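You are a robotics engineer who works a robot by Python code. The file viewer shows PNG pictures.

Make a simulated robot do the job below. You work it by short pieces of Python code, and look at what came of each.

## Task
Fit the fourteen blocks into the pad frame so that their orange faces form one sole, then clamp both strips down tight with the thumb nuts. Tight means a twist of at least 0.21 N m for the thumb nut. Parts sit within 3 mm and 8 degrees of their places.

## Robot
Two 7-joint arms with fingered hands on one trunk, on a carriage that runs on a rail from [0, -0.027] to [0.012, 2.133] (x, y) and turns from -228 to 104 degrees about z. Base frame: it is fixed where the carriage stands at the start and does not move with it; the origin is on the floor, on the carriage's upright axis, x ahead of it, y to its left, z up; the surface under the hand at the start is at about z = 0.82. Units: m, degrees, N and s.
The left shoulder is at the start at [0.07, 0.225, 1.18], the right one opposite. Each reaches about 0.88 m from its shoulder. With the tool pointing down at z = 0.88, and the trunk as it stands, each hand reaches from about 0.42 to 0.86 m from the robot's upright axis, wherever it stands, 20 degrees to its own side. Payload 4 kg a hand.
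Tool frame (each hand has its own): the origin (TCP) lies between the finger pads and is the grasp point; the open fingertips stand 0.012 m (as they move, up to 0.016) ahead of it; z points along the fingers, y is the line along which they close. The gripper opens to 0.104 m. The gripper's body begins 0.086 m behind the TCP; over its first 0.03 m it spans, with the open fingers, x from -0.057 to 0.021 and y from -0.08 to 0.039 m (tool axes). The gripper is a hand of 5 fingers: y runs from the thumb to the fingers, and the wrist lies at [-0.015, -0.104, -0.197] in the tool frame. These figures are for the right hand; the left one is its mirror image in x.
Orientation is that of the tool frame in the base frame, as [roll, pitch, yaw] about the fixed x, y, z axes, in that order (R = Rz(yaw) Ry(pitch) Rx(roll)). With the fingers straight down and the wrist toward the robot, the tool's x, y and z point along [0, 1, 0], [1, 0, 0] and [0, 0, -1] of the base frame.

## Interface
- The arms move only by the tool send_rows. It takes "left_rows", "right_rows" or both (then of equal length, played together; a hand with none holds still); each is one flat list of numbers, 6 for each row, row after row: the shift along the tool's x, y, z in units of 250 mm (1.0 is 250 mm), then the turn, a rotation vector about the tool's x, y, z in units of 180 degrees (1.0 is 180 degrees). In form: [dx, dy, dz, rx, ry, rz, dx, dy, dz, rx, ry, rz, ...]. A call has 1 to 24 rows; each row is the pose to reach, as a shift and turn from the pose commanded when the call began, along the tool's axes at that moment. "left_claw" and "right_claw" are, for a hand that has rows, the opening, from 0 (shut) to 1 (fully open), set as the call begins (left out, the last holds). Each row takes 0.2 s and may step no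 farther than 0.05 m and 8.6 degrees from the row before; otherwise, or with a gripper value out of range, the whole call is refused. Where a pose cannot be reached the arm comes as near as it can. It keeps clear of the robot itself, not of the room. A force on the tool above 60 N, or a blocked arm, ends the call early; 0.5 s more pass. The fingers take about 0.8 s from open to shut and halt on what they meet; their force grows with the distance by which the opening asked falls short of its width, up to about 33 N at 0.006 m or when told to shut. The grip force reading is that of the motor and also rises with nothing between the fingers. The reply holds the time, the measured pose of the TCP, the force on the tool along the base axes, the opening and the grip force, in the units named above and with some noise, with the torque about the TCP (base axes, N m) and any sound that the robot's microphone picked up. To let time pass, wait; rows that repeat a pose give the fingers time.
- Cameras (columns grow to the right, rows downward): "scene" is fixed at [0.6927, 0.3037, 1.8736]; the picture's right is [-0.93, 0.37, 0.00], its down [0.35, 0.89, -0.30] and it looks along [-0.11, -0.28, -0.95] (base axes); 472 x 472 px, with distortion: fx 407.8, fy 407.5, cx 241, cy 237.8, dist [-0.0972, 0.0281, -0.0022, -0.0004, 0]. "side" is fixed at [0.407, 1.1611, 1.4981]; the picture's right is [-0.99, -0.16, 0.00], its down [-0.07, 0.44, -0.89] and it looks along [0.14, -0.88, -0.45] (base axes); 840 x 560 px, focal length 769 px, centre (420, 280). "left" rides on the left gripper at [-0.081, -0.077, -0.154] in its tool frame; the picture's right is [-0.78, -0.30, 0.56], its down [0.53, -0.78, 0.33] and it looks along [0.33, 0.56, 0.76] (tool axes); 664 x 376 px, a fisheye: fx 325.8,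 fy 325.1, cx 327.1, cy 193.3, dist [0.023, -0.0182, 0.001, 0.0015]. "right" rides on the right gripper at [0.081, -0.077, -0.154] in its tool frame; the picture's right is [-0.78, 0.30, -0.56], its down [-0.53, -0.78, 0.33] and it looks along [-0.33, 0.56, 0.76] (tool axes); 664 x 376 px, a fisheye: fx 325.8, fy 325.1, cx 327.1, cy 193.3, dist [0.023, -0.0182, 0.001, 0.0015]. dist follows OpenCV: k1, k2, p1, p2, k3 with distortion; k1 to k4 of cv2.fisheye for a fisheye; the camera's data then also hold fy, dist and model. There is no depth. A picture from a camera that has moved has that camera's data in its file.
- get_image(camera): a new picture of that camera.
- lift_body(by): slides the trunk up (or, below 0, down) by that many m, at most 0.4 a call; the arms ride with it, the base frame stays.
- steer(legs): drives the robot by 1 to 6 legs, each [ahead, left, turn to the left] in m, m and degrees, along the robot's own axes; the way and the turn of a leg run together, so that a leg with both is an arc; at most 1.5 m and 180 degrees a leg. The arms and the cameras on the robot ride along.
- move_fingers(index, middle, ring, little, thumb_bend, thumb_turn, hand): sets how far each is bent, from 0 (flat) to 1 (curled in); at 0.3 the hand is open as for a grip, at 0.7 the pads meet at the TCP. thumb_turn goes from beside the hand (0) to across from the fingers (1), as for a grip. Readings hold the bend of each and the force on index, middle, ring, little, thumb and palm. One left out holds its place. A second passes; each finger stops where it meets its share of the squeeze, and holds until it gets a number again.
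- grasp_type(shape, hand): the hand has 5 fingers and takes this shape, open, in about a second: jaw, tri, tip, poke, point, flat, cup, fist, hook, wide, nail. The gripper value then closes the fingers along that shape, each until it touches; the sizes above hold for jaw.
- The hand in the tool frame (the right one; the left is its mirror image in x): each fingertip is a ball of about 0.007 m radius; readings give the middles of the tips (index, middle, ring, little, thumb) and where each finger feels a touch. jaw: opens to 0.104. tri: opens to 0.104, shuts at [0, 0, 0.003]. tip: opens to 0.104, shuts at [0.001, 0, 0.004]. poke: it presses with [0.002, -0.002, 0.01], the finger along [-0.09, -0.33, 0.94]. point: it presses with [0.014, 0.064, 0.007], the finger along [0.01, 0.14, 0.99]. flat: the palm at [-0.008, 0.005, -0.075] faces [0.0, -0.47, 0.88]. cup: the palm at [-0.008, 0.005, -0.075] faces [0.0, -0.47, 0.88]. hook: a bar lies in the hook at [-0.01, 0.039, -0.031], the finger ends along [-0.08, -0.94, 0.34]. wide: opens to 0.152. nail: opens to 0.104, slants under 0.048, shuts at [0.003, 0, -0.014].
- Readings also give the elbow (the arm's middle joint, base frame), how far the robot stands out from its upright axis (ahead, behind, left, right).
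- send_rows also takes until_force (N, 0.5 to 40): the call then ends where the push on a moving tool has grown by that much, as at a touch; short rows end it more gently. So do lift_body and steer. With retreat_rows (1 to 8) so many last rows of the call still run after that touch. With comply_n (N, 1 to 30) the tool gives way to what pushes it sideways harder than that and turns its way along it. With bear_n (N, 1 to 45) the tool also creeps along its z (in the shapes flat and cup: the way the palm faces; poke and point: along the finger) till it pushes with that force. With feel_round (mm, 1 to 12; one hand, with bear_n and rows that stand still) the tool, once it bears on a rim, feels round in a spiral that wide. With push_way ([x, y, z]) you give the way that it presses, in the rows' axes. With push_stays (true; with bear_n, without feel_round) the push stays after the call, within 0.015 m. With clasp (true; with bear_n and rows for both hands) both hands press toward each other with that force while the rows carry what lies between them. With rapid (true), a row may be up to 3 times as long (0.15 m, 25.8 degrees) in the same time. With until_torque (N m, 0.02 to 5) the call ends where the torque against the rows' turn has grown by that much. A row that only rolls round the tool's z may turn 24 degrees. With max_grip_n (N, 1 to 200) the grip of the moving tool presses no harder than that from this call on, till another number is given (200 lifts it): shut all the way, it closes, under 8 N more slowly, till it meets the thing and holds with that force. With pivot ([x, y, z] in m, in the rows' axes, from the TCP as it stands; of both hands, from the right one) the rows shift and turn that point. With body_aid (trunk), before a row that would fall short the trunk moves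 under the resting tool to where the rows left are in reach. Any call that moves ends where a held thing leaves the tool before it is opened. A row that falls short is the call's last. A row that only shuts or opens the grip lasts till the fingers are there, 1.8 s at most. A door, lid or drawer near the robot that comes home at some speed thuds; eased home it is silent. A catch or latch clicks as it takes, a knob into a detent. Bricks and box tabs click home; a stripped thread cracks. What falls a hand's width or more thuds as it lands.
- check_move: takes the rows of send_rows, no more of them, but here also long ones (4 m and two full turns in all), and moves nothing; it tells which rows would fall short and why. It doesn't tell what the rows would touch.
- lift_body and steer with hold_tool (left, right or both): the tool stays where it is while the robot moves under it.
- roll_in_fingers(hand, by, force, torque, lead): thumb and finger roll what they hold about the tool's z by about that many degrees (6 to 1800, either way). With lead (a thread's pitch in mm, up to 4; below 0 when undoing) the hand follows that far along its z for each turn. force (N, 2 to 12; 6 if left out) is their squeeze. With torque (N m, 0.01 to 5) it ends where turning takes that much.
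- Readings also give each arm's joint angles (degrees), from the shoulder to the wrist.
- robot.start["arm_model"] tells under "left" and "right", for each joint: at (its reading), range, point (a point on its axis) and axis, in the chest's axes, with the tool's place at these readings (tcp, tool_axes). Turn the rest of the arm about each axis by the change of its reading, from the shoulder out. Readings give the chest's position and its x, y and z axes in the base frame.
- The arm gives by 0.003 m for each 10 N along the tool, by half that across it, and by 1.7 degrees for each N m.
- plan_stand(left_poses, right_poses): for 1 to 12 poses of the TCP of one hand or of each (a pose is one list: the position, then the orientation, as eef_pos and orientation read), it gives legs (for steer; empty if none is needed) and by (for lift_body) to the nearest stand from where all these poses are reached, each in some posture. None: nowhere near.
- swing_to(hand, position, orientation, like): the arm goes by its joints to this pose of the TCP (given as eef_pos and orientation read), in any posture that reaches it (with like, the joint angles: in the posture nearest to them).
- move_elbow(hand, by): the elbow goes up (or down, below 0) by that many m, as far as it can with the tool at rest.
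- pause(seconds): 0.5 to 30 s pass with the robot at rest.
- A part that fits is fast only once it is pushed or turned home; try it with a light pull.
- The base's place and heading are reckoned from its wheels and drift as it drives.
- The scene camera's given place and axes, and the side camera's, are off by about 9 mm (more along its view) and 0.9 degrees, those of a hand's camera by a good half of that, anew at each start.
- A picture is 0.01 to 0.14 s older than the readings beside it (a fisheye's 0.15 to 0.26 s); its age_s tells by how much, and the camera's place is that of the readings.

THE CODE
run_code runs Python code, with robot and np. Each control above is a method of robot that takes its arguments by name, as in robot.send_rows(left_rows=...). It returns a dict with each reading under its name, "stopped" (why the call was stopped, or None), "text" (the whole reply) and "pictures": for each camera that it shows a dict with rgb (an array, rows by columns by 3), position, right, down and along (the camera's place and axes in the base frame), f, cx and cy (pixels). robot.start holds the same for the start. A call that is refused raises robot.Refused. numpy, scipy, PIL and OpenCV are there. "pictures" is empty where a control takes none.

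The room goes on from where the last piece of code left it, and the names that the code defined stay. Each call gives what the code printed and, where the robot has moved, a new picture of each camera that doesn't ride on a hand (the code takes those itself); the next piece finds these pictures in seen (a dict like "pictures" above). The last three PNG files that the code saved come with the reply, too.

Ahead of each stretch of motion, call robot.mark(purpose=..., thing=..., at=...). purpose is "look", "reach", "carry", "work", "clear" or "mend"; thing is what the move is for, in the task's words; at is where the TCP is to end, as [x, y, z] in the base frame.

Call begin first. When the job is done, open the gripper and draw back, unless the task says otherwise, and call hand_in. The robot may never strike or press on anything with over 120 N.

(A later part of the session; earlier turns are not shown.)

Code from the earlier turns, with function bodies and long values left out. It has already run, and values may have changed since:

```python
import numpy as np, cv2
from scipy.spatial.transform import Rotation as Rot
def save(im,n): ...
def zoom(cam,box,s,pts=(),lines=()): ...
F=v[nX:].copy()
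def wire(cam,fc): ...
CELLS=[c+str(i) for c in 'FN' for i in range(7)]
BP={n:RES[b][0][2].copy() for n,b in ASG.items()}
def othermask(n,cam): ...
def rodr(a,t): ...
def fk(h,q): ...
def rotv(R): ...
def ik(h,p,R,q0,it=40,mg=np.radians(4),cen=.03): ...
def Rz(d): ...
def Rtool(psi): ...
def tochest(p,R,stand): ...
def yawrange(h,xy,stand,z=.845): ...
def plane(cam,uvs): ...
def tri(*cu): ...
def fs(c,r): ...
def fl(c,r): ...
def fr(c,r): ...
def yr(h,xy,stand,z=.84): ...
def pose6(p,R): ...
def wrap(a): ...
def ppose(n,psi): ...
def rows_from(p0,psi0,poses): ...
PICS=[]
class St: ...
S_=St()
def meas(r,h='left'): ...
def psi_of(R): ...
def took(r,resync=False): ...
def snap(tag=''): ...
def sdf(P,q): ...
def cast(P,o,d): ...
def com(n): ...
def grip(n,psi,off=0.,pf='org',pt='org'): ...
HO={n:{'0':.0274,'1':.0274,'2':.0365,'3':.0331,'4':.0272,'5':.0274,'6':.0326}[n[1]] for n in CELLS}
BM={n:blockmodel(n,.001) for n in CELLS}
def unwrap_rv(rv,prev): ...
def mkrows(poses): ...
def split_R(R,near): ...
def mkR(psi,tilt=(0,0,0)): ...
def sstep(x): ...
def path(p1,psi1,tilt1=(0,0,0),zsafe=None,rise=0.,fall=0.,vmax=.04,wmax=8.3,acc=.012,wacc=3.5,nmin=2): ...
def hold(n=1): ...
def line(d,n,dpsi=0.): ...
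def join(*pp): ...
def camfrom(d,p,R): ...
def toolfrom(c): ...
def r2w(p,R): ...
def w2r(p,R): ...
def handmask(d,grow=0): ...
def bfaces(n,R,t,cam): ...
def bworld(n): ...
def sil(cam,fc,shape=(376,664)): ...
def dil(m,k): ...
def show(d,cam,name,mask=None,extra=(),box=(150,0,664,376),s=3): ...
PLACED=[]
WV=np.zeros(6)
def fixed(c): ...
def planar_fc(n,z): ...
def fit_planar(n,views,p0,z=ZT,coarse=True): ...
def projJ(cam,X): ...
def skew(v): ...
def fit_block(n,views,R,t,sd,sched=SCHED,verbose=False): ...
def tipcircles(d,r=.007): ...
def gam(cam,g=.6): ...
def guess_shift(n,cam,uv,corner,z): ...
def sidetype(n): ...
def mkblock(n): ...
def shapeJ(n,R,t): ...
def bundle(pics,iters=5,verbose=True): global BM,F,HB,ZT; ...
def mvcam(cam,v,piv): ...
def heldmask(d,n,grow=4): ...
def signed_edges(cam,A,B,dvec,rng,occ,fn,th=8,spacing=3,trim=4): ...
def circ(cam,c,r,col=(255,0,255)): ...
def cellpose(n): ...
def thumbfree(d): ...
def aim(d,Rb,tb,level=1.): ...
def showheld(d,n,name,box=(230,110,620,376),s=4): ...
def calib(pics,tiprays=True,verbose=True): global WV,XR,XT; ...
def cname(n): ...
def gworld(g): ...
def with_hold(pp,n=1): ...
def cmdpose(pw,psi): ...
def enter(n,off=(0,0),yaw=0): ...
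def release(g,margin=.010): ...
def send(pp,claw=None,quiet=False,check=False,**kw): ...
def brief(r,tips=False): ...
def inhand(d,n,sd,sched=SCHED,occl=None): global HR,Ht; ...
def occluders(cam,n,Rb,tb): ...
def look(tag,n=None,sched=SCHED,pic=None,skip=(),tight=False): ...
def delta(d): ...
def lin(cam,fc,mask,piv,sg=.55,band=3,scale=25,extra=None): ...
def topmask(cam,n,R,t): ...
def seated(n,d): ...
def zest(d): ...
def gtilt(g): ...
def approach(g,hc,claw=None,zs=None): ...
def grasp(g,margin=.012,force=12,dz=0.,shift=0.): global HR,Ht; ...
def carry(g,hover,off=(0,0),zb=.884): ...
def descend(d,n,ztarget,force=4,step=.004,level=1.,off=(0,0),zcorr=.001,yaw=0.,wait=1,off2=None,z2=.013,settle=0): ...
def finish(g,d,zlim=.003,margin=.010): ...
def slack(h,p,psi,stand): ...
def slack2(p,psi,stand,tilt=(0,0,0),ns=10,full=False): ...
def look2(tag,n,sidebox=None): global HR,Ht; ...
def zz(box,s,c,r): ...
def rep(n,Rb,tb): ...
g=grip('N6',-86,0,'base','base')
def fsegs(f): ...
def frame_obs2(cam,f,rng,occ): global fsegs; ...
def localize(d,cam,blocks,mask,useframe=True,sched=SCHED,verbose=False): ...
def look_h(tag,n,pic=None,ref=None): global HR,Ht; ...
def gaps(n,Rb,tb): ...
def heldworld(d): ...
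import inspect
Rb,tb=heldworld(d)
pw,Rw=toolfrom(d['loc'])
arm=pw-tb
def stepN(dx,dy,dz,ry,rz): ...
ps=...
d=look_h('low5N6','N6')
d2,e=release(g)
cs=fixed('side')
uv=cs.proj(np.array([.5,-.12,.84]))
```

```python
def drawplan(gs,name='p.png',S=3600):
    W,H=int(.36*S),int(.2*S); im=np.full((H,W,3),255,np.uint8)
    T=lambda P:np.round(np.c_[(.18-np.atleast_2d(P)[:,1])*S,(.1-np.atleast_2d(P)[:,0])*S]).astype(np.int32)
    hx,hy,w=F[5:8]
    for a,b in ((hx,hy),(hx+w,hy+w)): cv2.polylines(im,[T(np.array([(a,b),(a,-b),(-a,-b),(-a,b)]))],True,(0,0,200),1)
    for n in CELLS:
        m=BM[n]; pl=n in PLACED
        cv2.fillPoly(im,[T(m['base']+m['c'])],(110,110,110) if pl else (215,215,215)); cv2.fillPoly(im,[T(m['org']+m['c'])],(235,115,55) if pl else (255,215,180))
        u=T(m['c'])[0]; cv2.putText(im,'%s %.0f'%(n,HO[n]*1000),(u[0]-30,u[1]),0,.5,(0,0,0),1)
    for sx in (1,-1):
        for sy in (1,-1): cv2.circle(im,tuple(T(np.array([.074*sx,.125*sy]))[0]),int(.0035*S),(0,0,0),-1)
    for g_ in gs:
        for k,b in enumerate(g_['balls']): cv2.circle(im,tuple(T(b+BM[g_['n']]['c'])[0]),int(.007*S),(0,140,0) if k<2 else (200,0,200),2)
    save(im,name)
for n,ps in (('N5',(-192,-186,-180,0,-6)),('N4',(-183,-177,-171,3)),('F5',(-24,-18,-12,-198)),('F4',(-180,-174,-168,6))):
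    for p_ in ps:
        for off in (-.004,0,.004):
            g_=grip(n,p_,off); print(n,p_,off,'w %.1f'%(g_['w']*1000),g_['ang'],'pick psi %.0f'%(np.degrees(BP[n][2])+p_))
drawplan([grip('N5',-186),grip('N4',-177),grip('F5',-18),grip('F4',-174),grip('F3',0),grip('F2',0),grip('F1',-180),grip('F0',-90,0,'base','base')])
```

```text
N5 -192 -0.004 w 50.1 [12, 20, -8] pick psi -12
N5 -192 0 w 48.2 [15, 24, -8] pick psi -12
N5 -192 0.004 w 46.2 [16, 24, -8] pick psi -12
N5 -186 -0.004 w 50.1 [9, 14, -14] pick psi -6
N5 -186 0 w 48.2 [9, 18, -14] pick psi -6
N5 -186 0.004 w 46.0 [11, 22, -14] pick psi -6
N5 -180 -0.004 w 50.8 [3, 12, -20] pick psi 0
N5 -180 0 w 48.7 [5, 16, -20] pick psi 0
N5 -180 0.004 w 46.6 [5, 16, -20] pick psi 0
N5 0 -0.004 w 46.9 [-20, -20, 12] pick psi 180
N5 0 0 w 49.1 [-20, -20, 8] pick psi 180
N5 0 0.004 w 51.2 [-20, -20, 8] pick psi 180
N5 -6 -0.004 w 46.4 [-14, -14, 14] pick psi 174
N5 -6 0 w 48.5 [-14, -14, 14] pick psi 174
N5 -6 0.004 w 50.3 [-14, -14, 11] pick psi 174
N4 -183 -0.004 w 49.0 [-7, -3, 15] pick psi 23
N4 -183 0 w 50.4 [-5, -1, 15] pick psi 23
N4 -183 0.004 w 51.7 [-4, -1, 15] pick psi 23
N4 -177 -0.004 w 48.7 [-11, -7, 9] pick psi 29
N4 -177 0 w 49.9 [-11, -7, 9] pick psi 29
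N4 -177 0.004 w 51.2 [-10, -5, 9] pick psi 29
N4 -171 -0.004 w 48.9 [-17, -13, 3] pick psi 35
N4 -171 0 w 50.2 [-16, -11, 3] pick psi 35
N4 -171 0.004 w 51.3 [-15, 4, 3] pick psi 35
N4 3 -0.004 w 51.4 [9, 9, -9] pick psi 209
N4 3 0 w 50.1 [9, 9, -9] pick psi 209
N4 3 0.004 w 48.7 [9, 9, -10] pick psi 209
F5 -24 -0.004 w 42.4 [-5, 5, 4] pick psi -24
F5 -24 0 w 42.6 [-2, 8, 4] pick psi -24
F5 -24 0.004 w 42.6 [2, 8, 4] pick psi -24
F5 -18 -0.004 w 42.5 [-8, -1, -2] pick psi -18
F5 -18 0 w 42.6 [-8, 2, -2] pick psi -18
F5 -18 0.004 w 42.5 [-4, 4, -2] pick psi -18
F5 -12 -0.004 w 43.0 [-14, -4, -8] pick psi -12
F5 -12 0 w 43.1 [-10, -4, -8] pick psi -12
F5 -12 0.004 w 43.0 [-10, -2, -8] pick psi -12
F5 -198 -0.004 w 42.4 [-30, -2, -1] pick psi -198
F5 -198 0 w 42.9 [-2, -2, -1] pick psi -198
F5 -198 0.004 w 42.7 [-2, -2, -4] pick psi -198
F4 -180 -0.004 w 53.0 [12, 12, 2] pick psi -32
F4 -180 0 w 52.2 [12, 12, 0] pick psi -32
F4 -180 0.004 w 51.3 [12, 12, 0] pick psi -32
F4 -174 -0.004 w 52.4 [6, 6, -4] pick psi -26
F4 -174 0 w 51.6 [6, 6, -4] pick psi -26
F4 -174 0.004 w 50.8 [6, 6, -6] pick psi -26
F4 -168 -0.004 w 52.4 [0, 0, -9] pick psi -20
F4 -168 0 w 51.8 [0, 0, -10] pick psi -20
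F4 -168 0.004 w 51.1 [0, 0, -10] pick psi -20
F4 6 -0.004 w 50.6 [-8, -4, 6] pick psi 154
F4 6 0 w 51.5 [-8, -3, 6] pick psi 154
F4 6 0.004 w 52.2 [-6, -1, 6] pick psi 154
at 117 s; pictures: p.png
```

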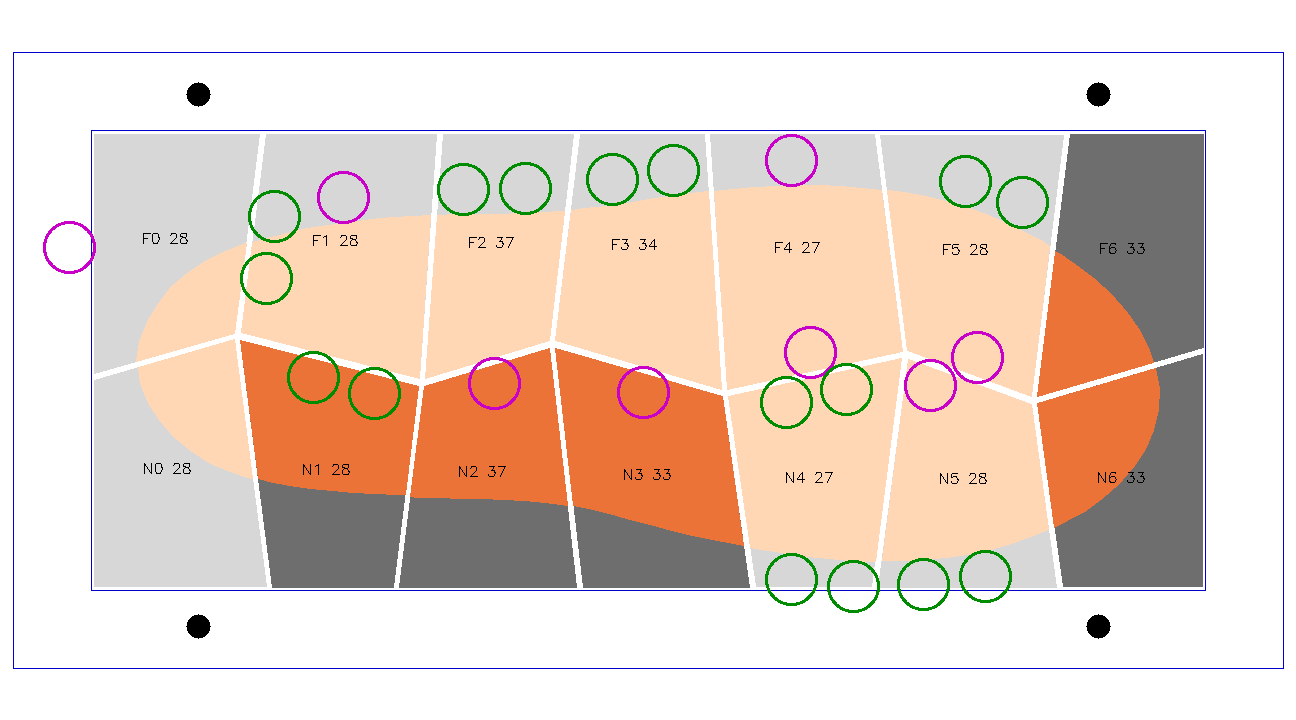

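```python
g=grip('N5',-186,-.001); g['tx']=-3.5; g['near']=-6
for stand in [(-.025,-55,1.255)]:
    xy,a=gworld(g); Rc,tc=cellpose('N5')
    print(slack2(np.r_[xy,.848],a,stand,gtilt(g),full=True),slack2(np.r_[tc[:2]+g['c'],.856],-186,stand,gtilt(g),full=True),slack2(np.r_[tc[:2]+g['c'],.91],-186,stand,gtilt(g),full=True))
ok=approach(g,.0247,claw=(g['wmax']+.018)/.104); print(ok)
d=PICS[-1]; show(d,d['loc'],'a.png',s=3)
```

```text
((33, 4), array([ 17.,  80., -50., 111.,  22., -65., 102.])) ((37, 6), array([  53.,   76.,  -84.,  101.,  115.,  -78., -117.])) ((33, 6), array([  64.,   80.,  -89.,  106.,  118.,  -82., -114.]))
t 120.6  [0.6592, -0.1005, 0.8736] [176.2, 0.0, 84.4] F [0.3, -0.8, -0.3] gap 0.0721 grip 0.0 [0.0, 0.0, 0.0, 0.1, 0.1, 0.0] q [44, 84, -78, 114, 25, -66, 105]
preN5 seen-cmd [-0.8  1.8  5.5] [ 0.2 -0.4  0.3] meas-cmd [-1.2  2.8  4.5] sd 0.24 (52, 0.07) {}
   block moved mm [ 0.1 -0.2] deg 0.1 [0.12]
True
at 121 s; pictures: scene, side, a.png
```

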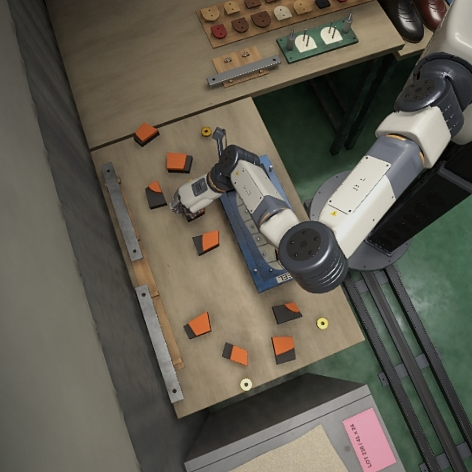

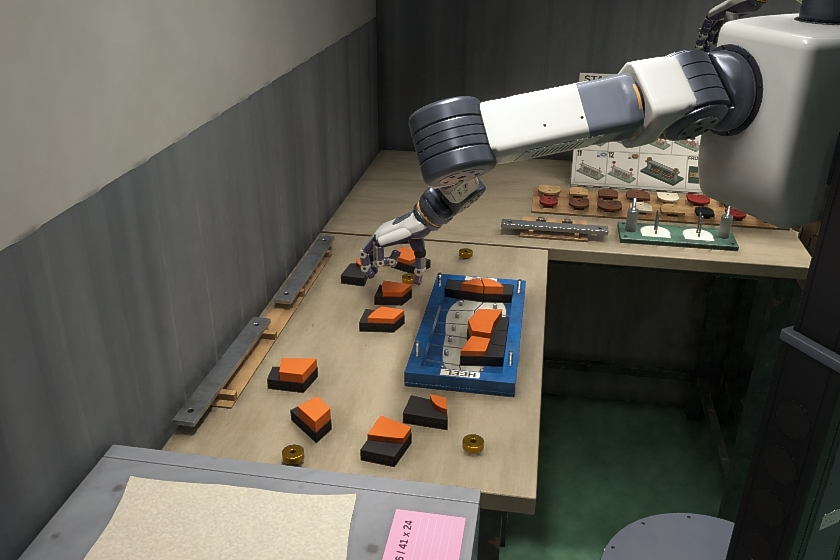

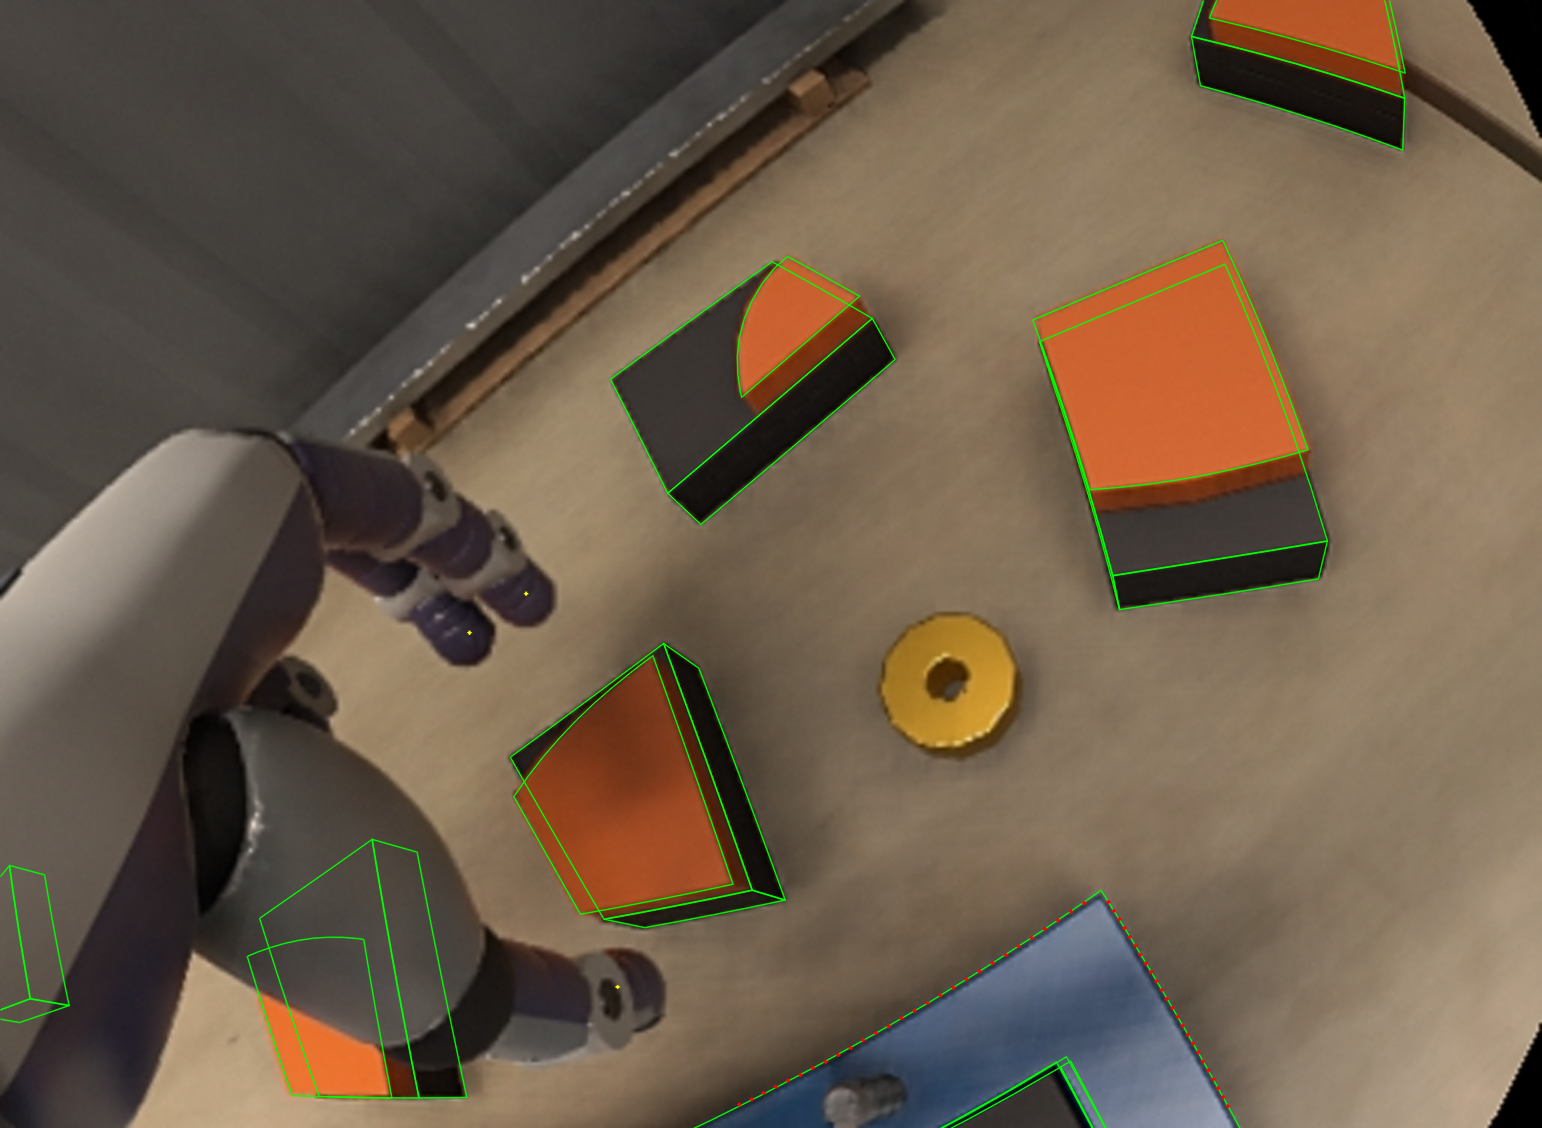

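```python
for d_ in PICS:
    if 'loc' in d_:
        pw,Rw=toolfrom(d_['loc']); pe,Re=r2w(d_['pc'],d_['Rc'])
        print(d_['tag'].ljust(9),'seen-cmd',((pw-pe)*1000).round(1),'meas-cmd',((d_['pm']-d_['pc'])*1000).round(1),'psi',round(psi_of(d_['Rc'])), d_['r']['stopped'] and 'STOP')
print(S_.r['text'])
```

```text
start     seen-cmd [-0.6 -1.4 -0.3] meas-cmd [0. 0. 0.] psi 0 None
preN2     seen-cmd [-1.  -0.4 -2.1] meas-cmd [-0.8  0.1  0. ] psi 4 None
preN2b    seen-cmd [-0.8 -0.6 -0.1] meas-cmd [-0.8  0.1  0. ] psi 4 None
preN2c    seen-cmd [ 0.4 -1.6 -0.3] meas-cmd [ 0.8  0.9 -0.1] psi 2 None
preN2d    seen-cmd [ 1.3 -1.6 -0.2] meas-cmd [ 0.8  0.9 -0.1] psi 2 None
atN2      seen-cmd [ 0.1 -1.1  2.2] meas-cmd [ 1.4 -0.5  0.6] psi 1 None
gripN2    seen-cmd [ 0.  -1.4  0.5] meas-cmd [1.6 0.6 1.4] psi 1 None
grip2N2   seen-cmd [ 0.3 -1.3  0.6] meas-cmd [2.1 0.6 1.2] psi 1 None
hovN2     seen-cmd [ 0.3 -1.4 -0.7] meas-cmd [1.9 0.  1.9] psi -172 None
lowN2     seen-cmd [ 0.2 -0.9  0.4] meas-cmd [2.7 1.5 1.6] psi -171 None
inN2      seen-cmd [ 0.1 -0.6  2.3] meas-cmd [0.6 1.1 2.8] psi -172 None
relN2     seen-cmd [-0.1 -0.7  0.5] meas-cmd [1.9 0.2 2.6] psi -172 None
preN3     seen-cmd [ 1.6 -1.1  1.6] meas-cmd [ 0.6 -0.9  0.5] psi 8 None
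gripN3    seen-cmd [ 1.2 -0.2 -0.3] meas-cmd [0.9 0.4 1.3] psi 8 None
hovN3     seen-cmd [ 1.2 -0.3  0.2] meas-cmd [0.9 1.6 1.1] psi 167 None
stopN3    seen-cmd [ 0.2 -1.8  0.3] meas-cmd [ 0.9 -0.4  1.1] psi 168 STOP
relN3     seen-cmd [ 0.9 -0.9  0.2] meas-cmd [ 1.1 -0.2  1. ] psi 168 None
preN1     seen-cmd [ 1.7 -0.9  2.7] meas-cmd [1.1 0.9 1.1] psi -9 None
gripN1    seen-cmd [1.6 0.3 0.8] meas-cmd [0.8 0.8 2.4] psi -9 None
hovN1     seen-cmd [-1.1 -0.5  0.2] meas-cmd [1.2 0.9 1.3] psi 172 None
relN1     seen-cmd [-0.2  0.4 -0.3] meas-cmd [1.9 0.9 0.9] psi 172 None
standB    seen-cmd [0.3 1.1 0.4] meas-cmd [1.7 0.5 1.4] psi 165 None
preF6     seen-cmd [2.4 1.  0.9] meas-cmd [1.6 0.7 2. ] psi 80 None
gripF6    seen-cmd [1.5 1.1 1.1] meas-cmd [-0.4  1.   2.2] psi 80 None
hovF6     seen-cmd [-0.4 -0.9  0.7] meas-cmd [1.6 1.5 1.3] psi -92 None
lowF6     seen-cmd [-0.5 -0.3  1.9] meas-cmd [-0.   2.   1.3] psi -92 STOP
mendF6    seen-cmd [-0.9  0.   1.5] meas-cmd [-0.9  2.4  3.3] psi -92 None
relF6     seen-cmd [-0.5 -0.9  1.2] meas-cmd [1.  2.5 1.7] psi -92 None
preN6     seen-cmd [ 1.4 -0.   3.6] meas-cmd [0.1 1.1 2.5] psi 155 None
gripN6    seen-cmd [0.4 0.2 2.1] meas-cmd [0.7 2.8 3.3] psi 155 None
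hovN6     seen-cmd [-1.3 -0.3  3. ] meas-cmd [-0.6  2.7  3.9] psi -86 None
lowN6     seen-cmd [-1.  -0.7  3.4] meas-cmd [-1.3  1.   1.7] psi -86 None
low2N6    seen-cmd [-1.3 -0.8  2.7] meas-cmd [0.3 0.4 2.7] psi -85 STOP
low3N6    seen-cmd [-0.9 -0.9  2. ] meas-cmd [0.5 1.3 2.7] psi -86 STOP
low4N6    seen-cmd [-0.9 -0.9  2. ] meas-cmd [0.5 1.3 2.7] psi -86 STOP
low5N6    seen-cmd [-1.  -1.5  3.8] meas-cmd [0.2 1.2 2.8] psi -86 STOP
relN6     seen-cmd [-1.9 -0.7  4.1] meas-cmd [0.3 2.3 3.9] psi -86 None
preN5     seen-cmd [-0.8  1.8  5.5] meas-cmd [-1.2  2.8  4.5] psi -6 None
clock: 120.6
left_eef_pos: [0.6592, -0.1005, 0.8736]
left_orientation: [176.2, 0.0, 84.4]
left_contact_force: [0.3, -0.8, -0.3]
left_moment: [0.01, -0.03, -0.02]
left_finger_gap: 0.0721
left_grasp_force: 0.0
left_shape: tri
left_bend: [0.43, 0.42, 0.95, 0.96, 0.42, 0.99]
left_finger forces: [0.0, 0.0, 0.0, 0.1, 0.1, 0.0]
left_fingertips: [[-0.0088, 0.0429, 0.0037], [0.008, 0.0431, 0.0042], [0.0245, -0.0065, -0.0554], [0.0362, -0.008, -0.0624], [0.0004, -0.0431, 0.0028]]
left_joint angles: [44.1, 83.9, -77.7, 114.2, 24.9, -65.5, 105.2]
left_elbow: [0.5217, 0.2041, 1.2228]
right_eef_pos: [0.0477, -0.6485, 1.1949]
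right_orientation: [-179.9, 0.0, 35.0]
right_contact_force: [0.0, 0.0, -0.2]
right_moment: [-0.01, 0.02, 0.01]
right_finger_gap: 0.1036
right_grasp_force: 0.0
right_shape: jaw
right_bend: [0.3, 0.3, 0.3, 0.3, 0.3, 0.97]
right_finger forces: [0.0, 0.1, 0.1, 0.1, 0.0, 0.0]
right_fingertips: [[0.0058, 0.0578, 0.0029], [-0.011, 0.0593, 0.0034], [-0.0277, 0.0584, -0.0003], [-0.043, 0.0568, -0.0192], [0.0003, -0.0588, 0.0022]]
right_joint angles: [72.3, 61.9, -42.5, 112.0, -112.3, 95.1, -141.1]
right_elbow: [-0.2905, -0.5168, 1.2177]
left joints allow a turn about the tool's z of: [50.0, -100.0]
trunk travel left (down, up): [-0.752, 0.188]
robot x, y, heading: [0.0038, -0.0199, -55.1]
stands out: [0.614, 2.014, 1.476, 0.598]
chest position: [-0.001, -0.0251, 1.2566]
chest axes: [[0.5728, -0.8197, 0.0], [0.8197, 0.5728, 0.0], [0.0, 0.0, 1.0]]
at 121 s; pictures: none, as the robot has not moved
```

```python
def rebase(v,d=None):
    v=np.asarray(v,float)/1000; S_.p=S_.p+v; S_.off=S_.off-v
    if d is not None: d['pc']=d['pc']+v
rebase([-.6,1.2,4.0],PICS[-1]); print(S_.off)
S_.off=np.array([0,.0012,.001])
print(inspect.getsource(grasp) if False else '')
ok=grasp(g,margin=.012); print(ok)
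d=PICS[-1]; showheld(d,'N5','a.png')
```

```text
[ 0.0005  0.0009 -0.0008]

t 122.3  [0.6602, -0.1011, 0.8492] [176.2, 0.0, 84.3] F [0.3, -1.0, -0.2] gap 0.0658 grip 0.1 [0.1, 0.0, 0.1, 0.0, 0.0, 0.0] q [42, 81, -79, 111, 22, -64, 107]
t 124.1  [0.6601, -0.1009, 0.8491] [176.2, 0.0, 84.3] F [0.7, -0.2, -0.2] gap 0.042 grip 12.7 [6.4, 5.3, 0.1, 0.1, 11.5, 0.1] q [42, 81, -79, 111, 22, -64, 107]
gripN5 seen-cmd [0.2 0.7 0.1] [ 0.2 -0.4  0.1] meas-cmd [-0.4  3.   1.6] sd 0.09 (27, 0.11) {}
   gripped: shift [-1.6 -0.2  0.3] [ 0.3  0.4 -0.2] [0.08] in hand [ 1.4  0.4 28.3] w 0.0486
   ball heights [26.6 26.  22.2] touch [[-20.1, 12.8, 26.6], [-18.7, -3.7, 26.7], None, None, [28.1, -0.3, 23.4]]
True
at 124 s; pictures: scene, side, a.png
```

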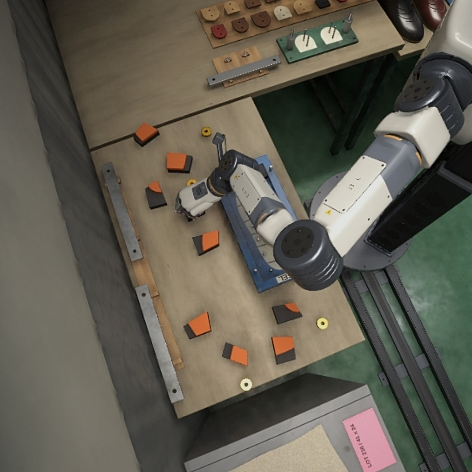

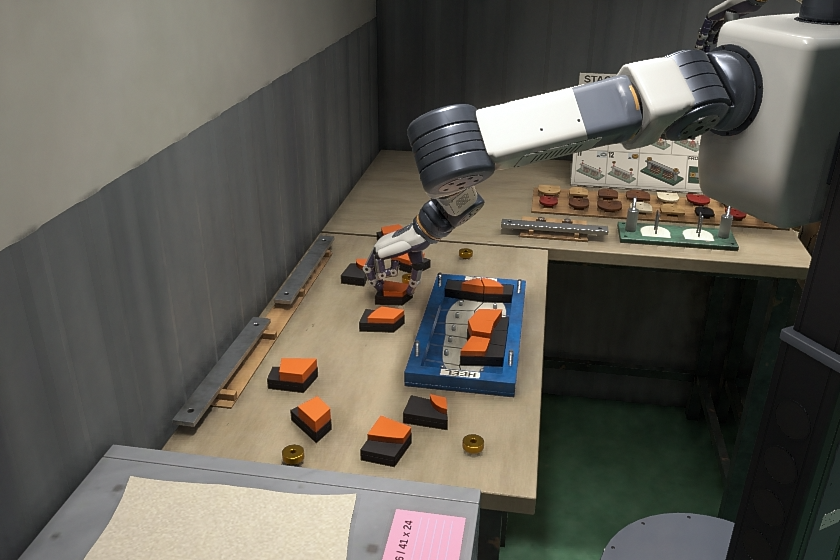

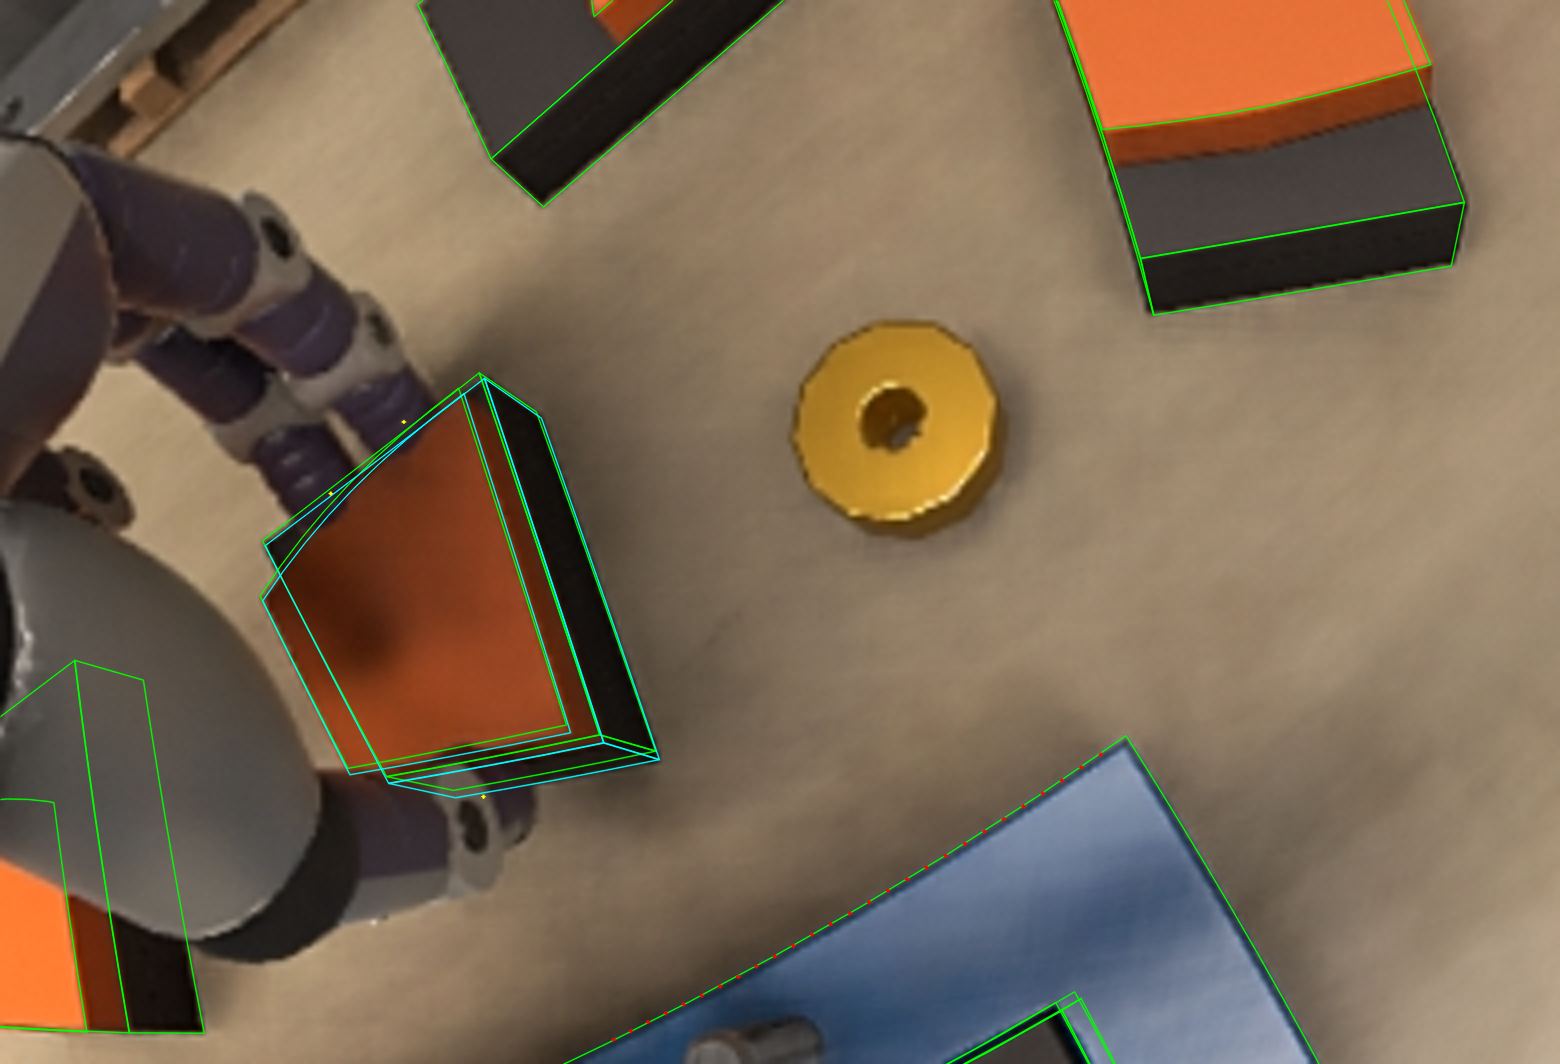

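```python
d=carry(g,.041,off=(.0015,.0015)); print(gaps('N5',*heldworld(d))); showheld(d,'N5','a.png')
```

```text
t 131.1  [0.4745, -0.0876, 0.8981] [176.1, 0.0, -95.7] F [0.0, -0.6, 0.1] gap 0.0404 grip 12.2 [6.1, 4.8, 0.0, 0.1, 10.9, 0.0] q [45, 78, -68, 105, 115, -83, -113]
hovN5 seen-cmd [-1.3 -1.8 -0.8] [-0.  -0.3  0.5] meas-cmd [0.2 0.1 1.5] sd 0.19 (452, 0.07) {}
   block-cell mm [ 0.46  0.06 40.27] deg [-0.43 -0.08  1.05] in hand [ 1.   0.3 28.2] turned [-0.2  0.4 -0.5] cost [0.14, 0.14]
{'wall': 0.7, 'N6': 1.7}
at 131 s; pictures: scene, side, a.png
```

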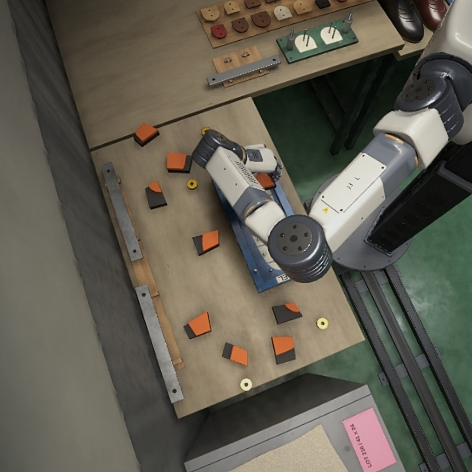

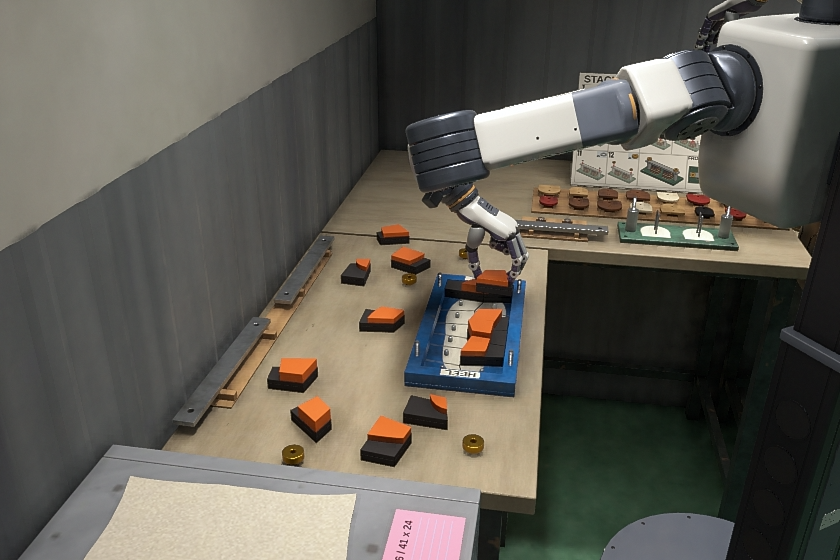

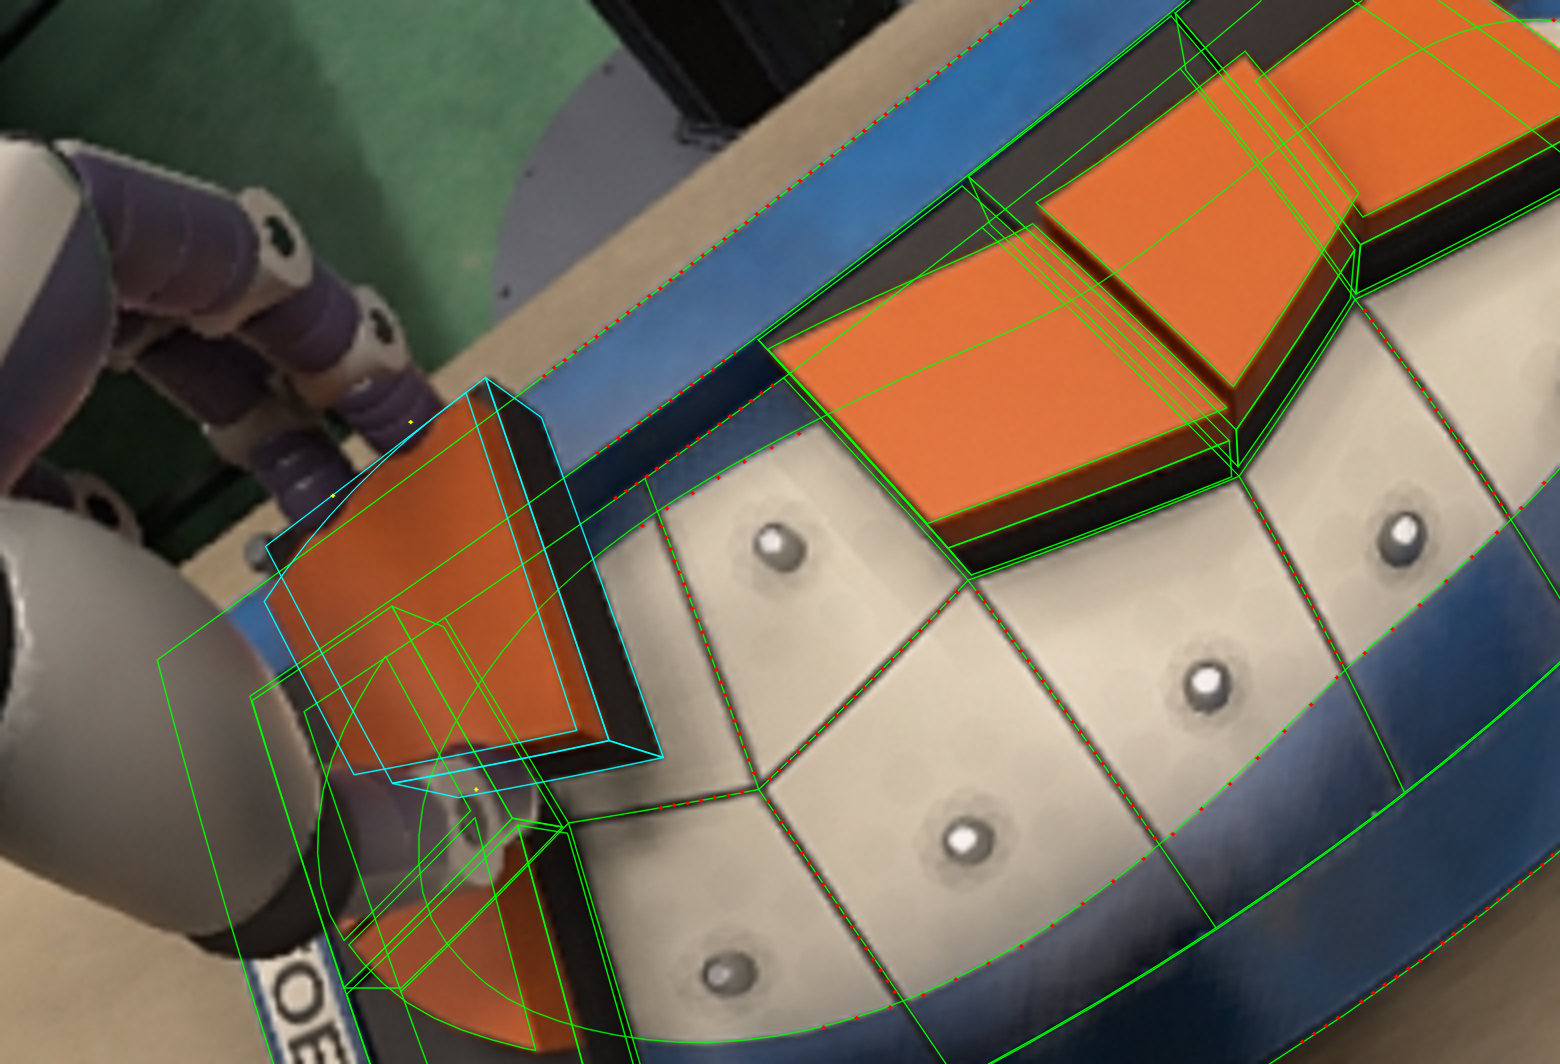

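```python
r=descend(d,'N5',-.0005,off=(.0012,.001),off2=(.0002,.0001),z2=.016,zcorr=0.,wait=1,settle=1)
done=finish(g,d)
```

```text
t 133.9  [0.4751, -0.0878, 0.8567] [175.9, 0.8, -96.5] F [-0.4, -0.7, 1.3] gap 0.0404 grip 12.1 [6.2, 5.0, 0.0, 0.1, 11.0, 0.1] q [42, 74, -70, 100, 112, -82, -115]
z -0.0011
t 135.3  [0.4741, -0.0866, 0.8542] [175.9, 0.8, -96.5] F [-0.5, 0.2, 0.1] gap 0.0636 grip 0.1 [0.0, 0.1, 0.1, 0.0, 0.1, 0.1] q [42, 74, -70, 100, 112, -82, -115]
relN5 seen-cmd [-0.4 -0.6 -0.7] [ 0.4 -0.2  0.3] meas-cmd [ 0.   1.3 -1.7] sd 0.16 (419, 0.07) {}
   seated? N5 flat: [ 0.5  0.7 -0. ] -0.9 0.16  on the pin: [1.  0.2 9. ] 0.2
at 135 s; pictures: scene, side, a.png
```

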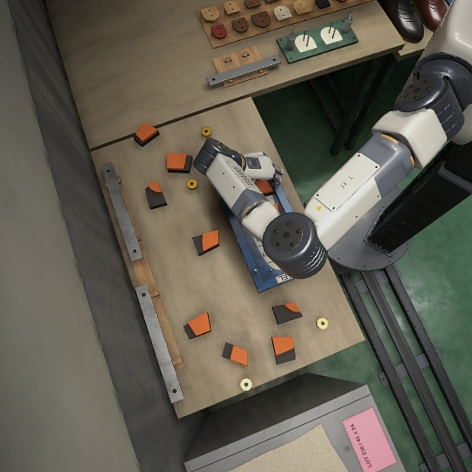

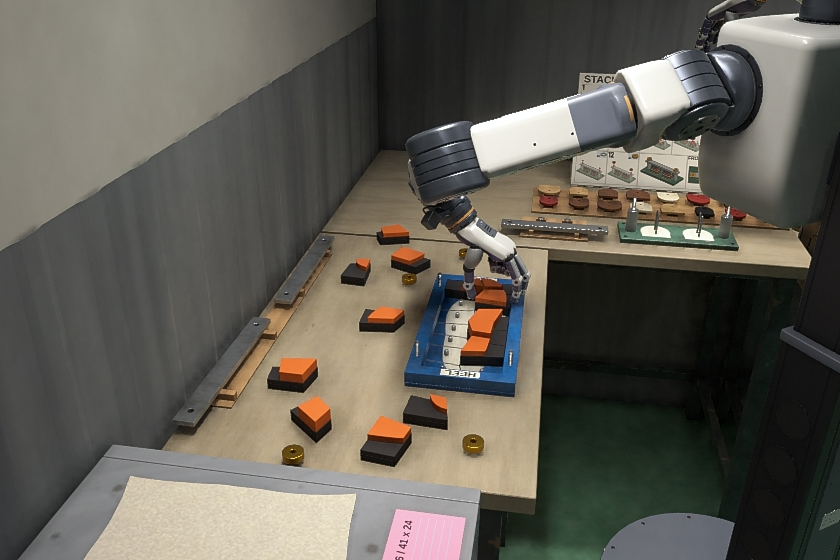

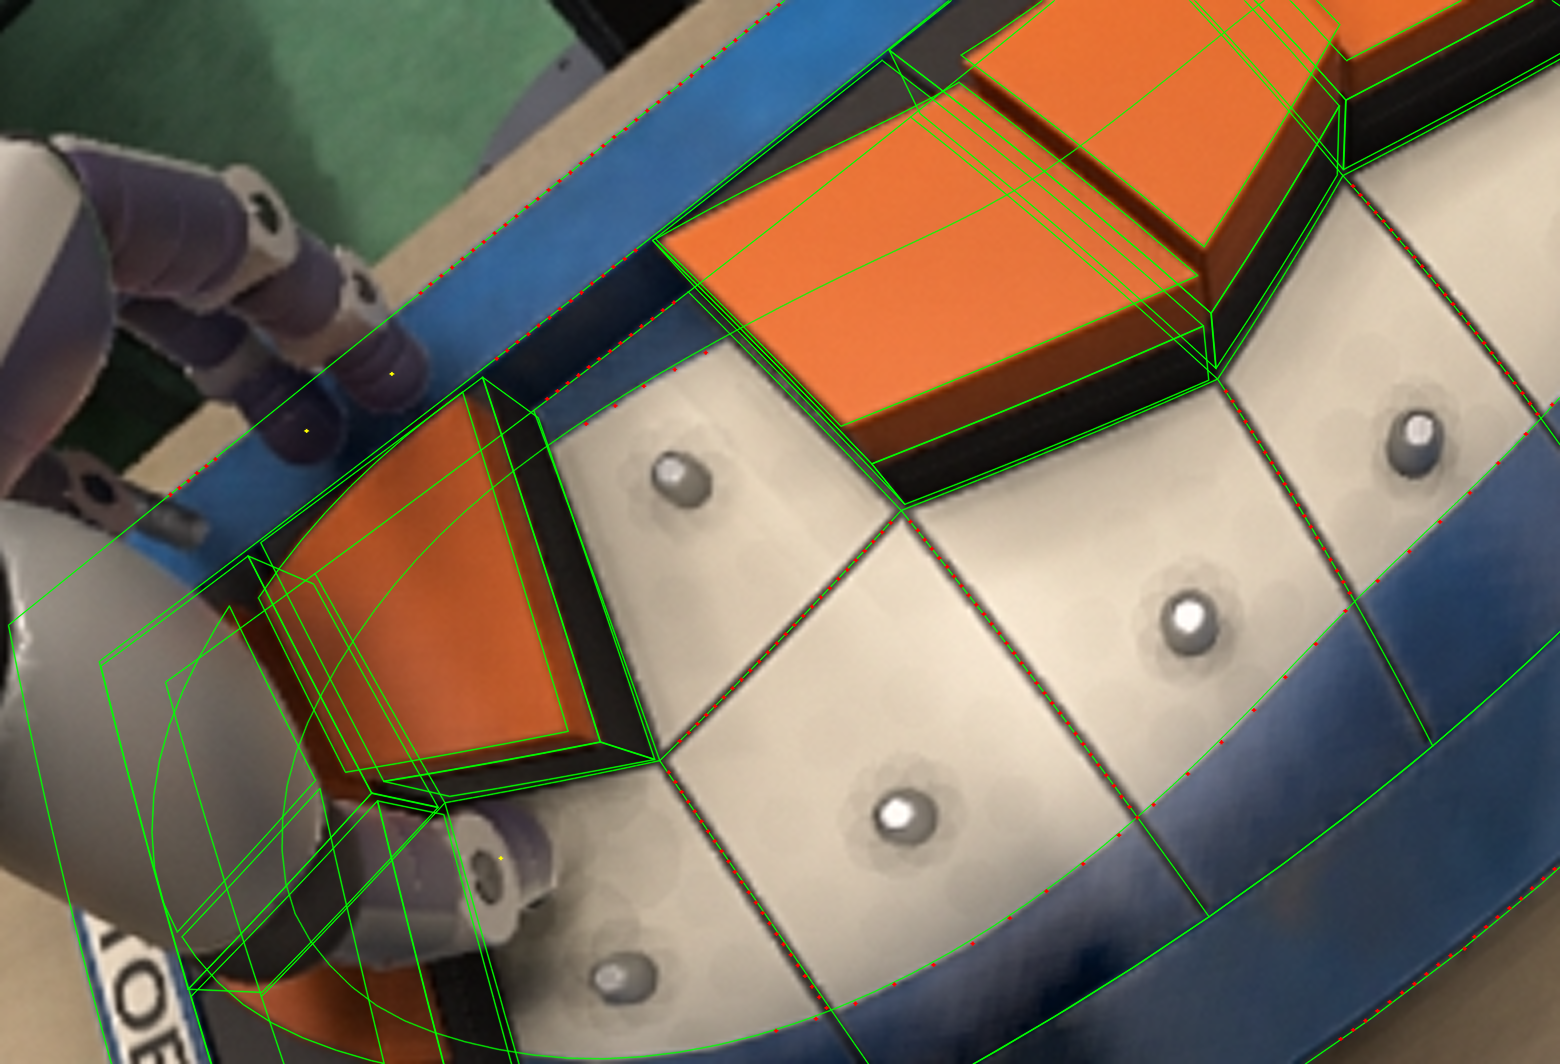

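```python
g=grip('N4',-177,.002); g['tx']=-3.5; g['near']=29; print(g['ang'],g['w'],HO['N4'],HO['N5'],HO['F4'],HO['N1'])
stand=(-.025,-55,1.255)
xy,a=gworld(g); Rc,tc=cellpose('N4')
print(slack2(np.r_[xy,.848],a,stand,gtilt(g),full=True),slack2(np.r_[tc[:2]+g['c'],.856],-177,stand,gtilt(g),full=True))
ok=approach(g,.0243,claw=(g['wmax']+.018)/.104); print(ok)
d=PICS[-1]; show(d,d['loc'],'a.png',s=3)
```

```text
[-10, -5, 9] 0.050649999999997544 0.0272 0.02841840823269419 0.02706772227000406 0.028092886496357435
((35, 6), array([ 73.,  23., -99.,  38.,  52., -80., 112.])) ((39, 4), array([  52.,   84.,  -87.,  104.,  119.,  -71., -118.]))
t 142.5  [0.7169, -0.3724, 0.871] [176.3, 0.0, 119.7] F [0.0, 0.2, -1.2] gap 0.0712 grip 0.0 [0.0, 0.0, 0.2, 0.0, 0.1, 0.0] q [62, 22, -60, 41, 19, -90, 102]
preN4 seen-cmd [1.6 1.4 2.4] [ 0.2 -0.1  0.1] meas-cmd [1.2 0.5 3.1] sd 1.25 None {}
   block moved mm [-0.3  0.1] deg -0.2 [0.08]
True
at 143 s; pictures: scene, side, a.png
```

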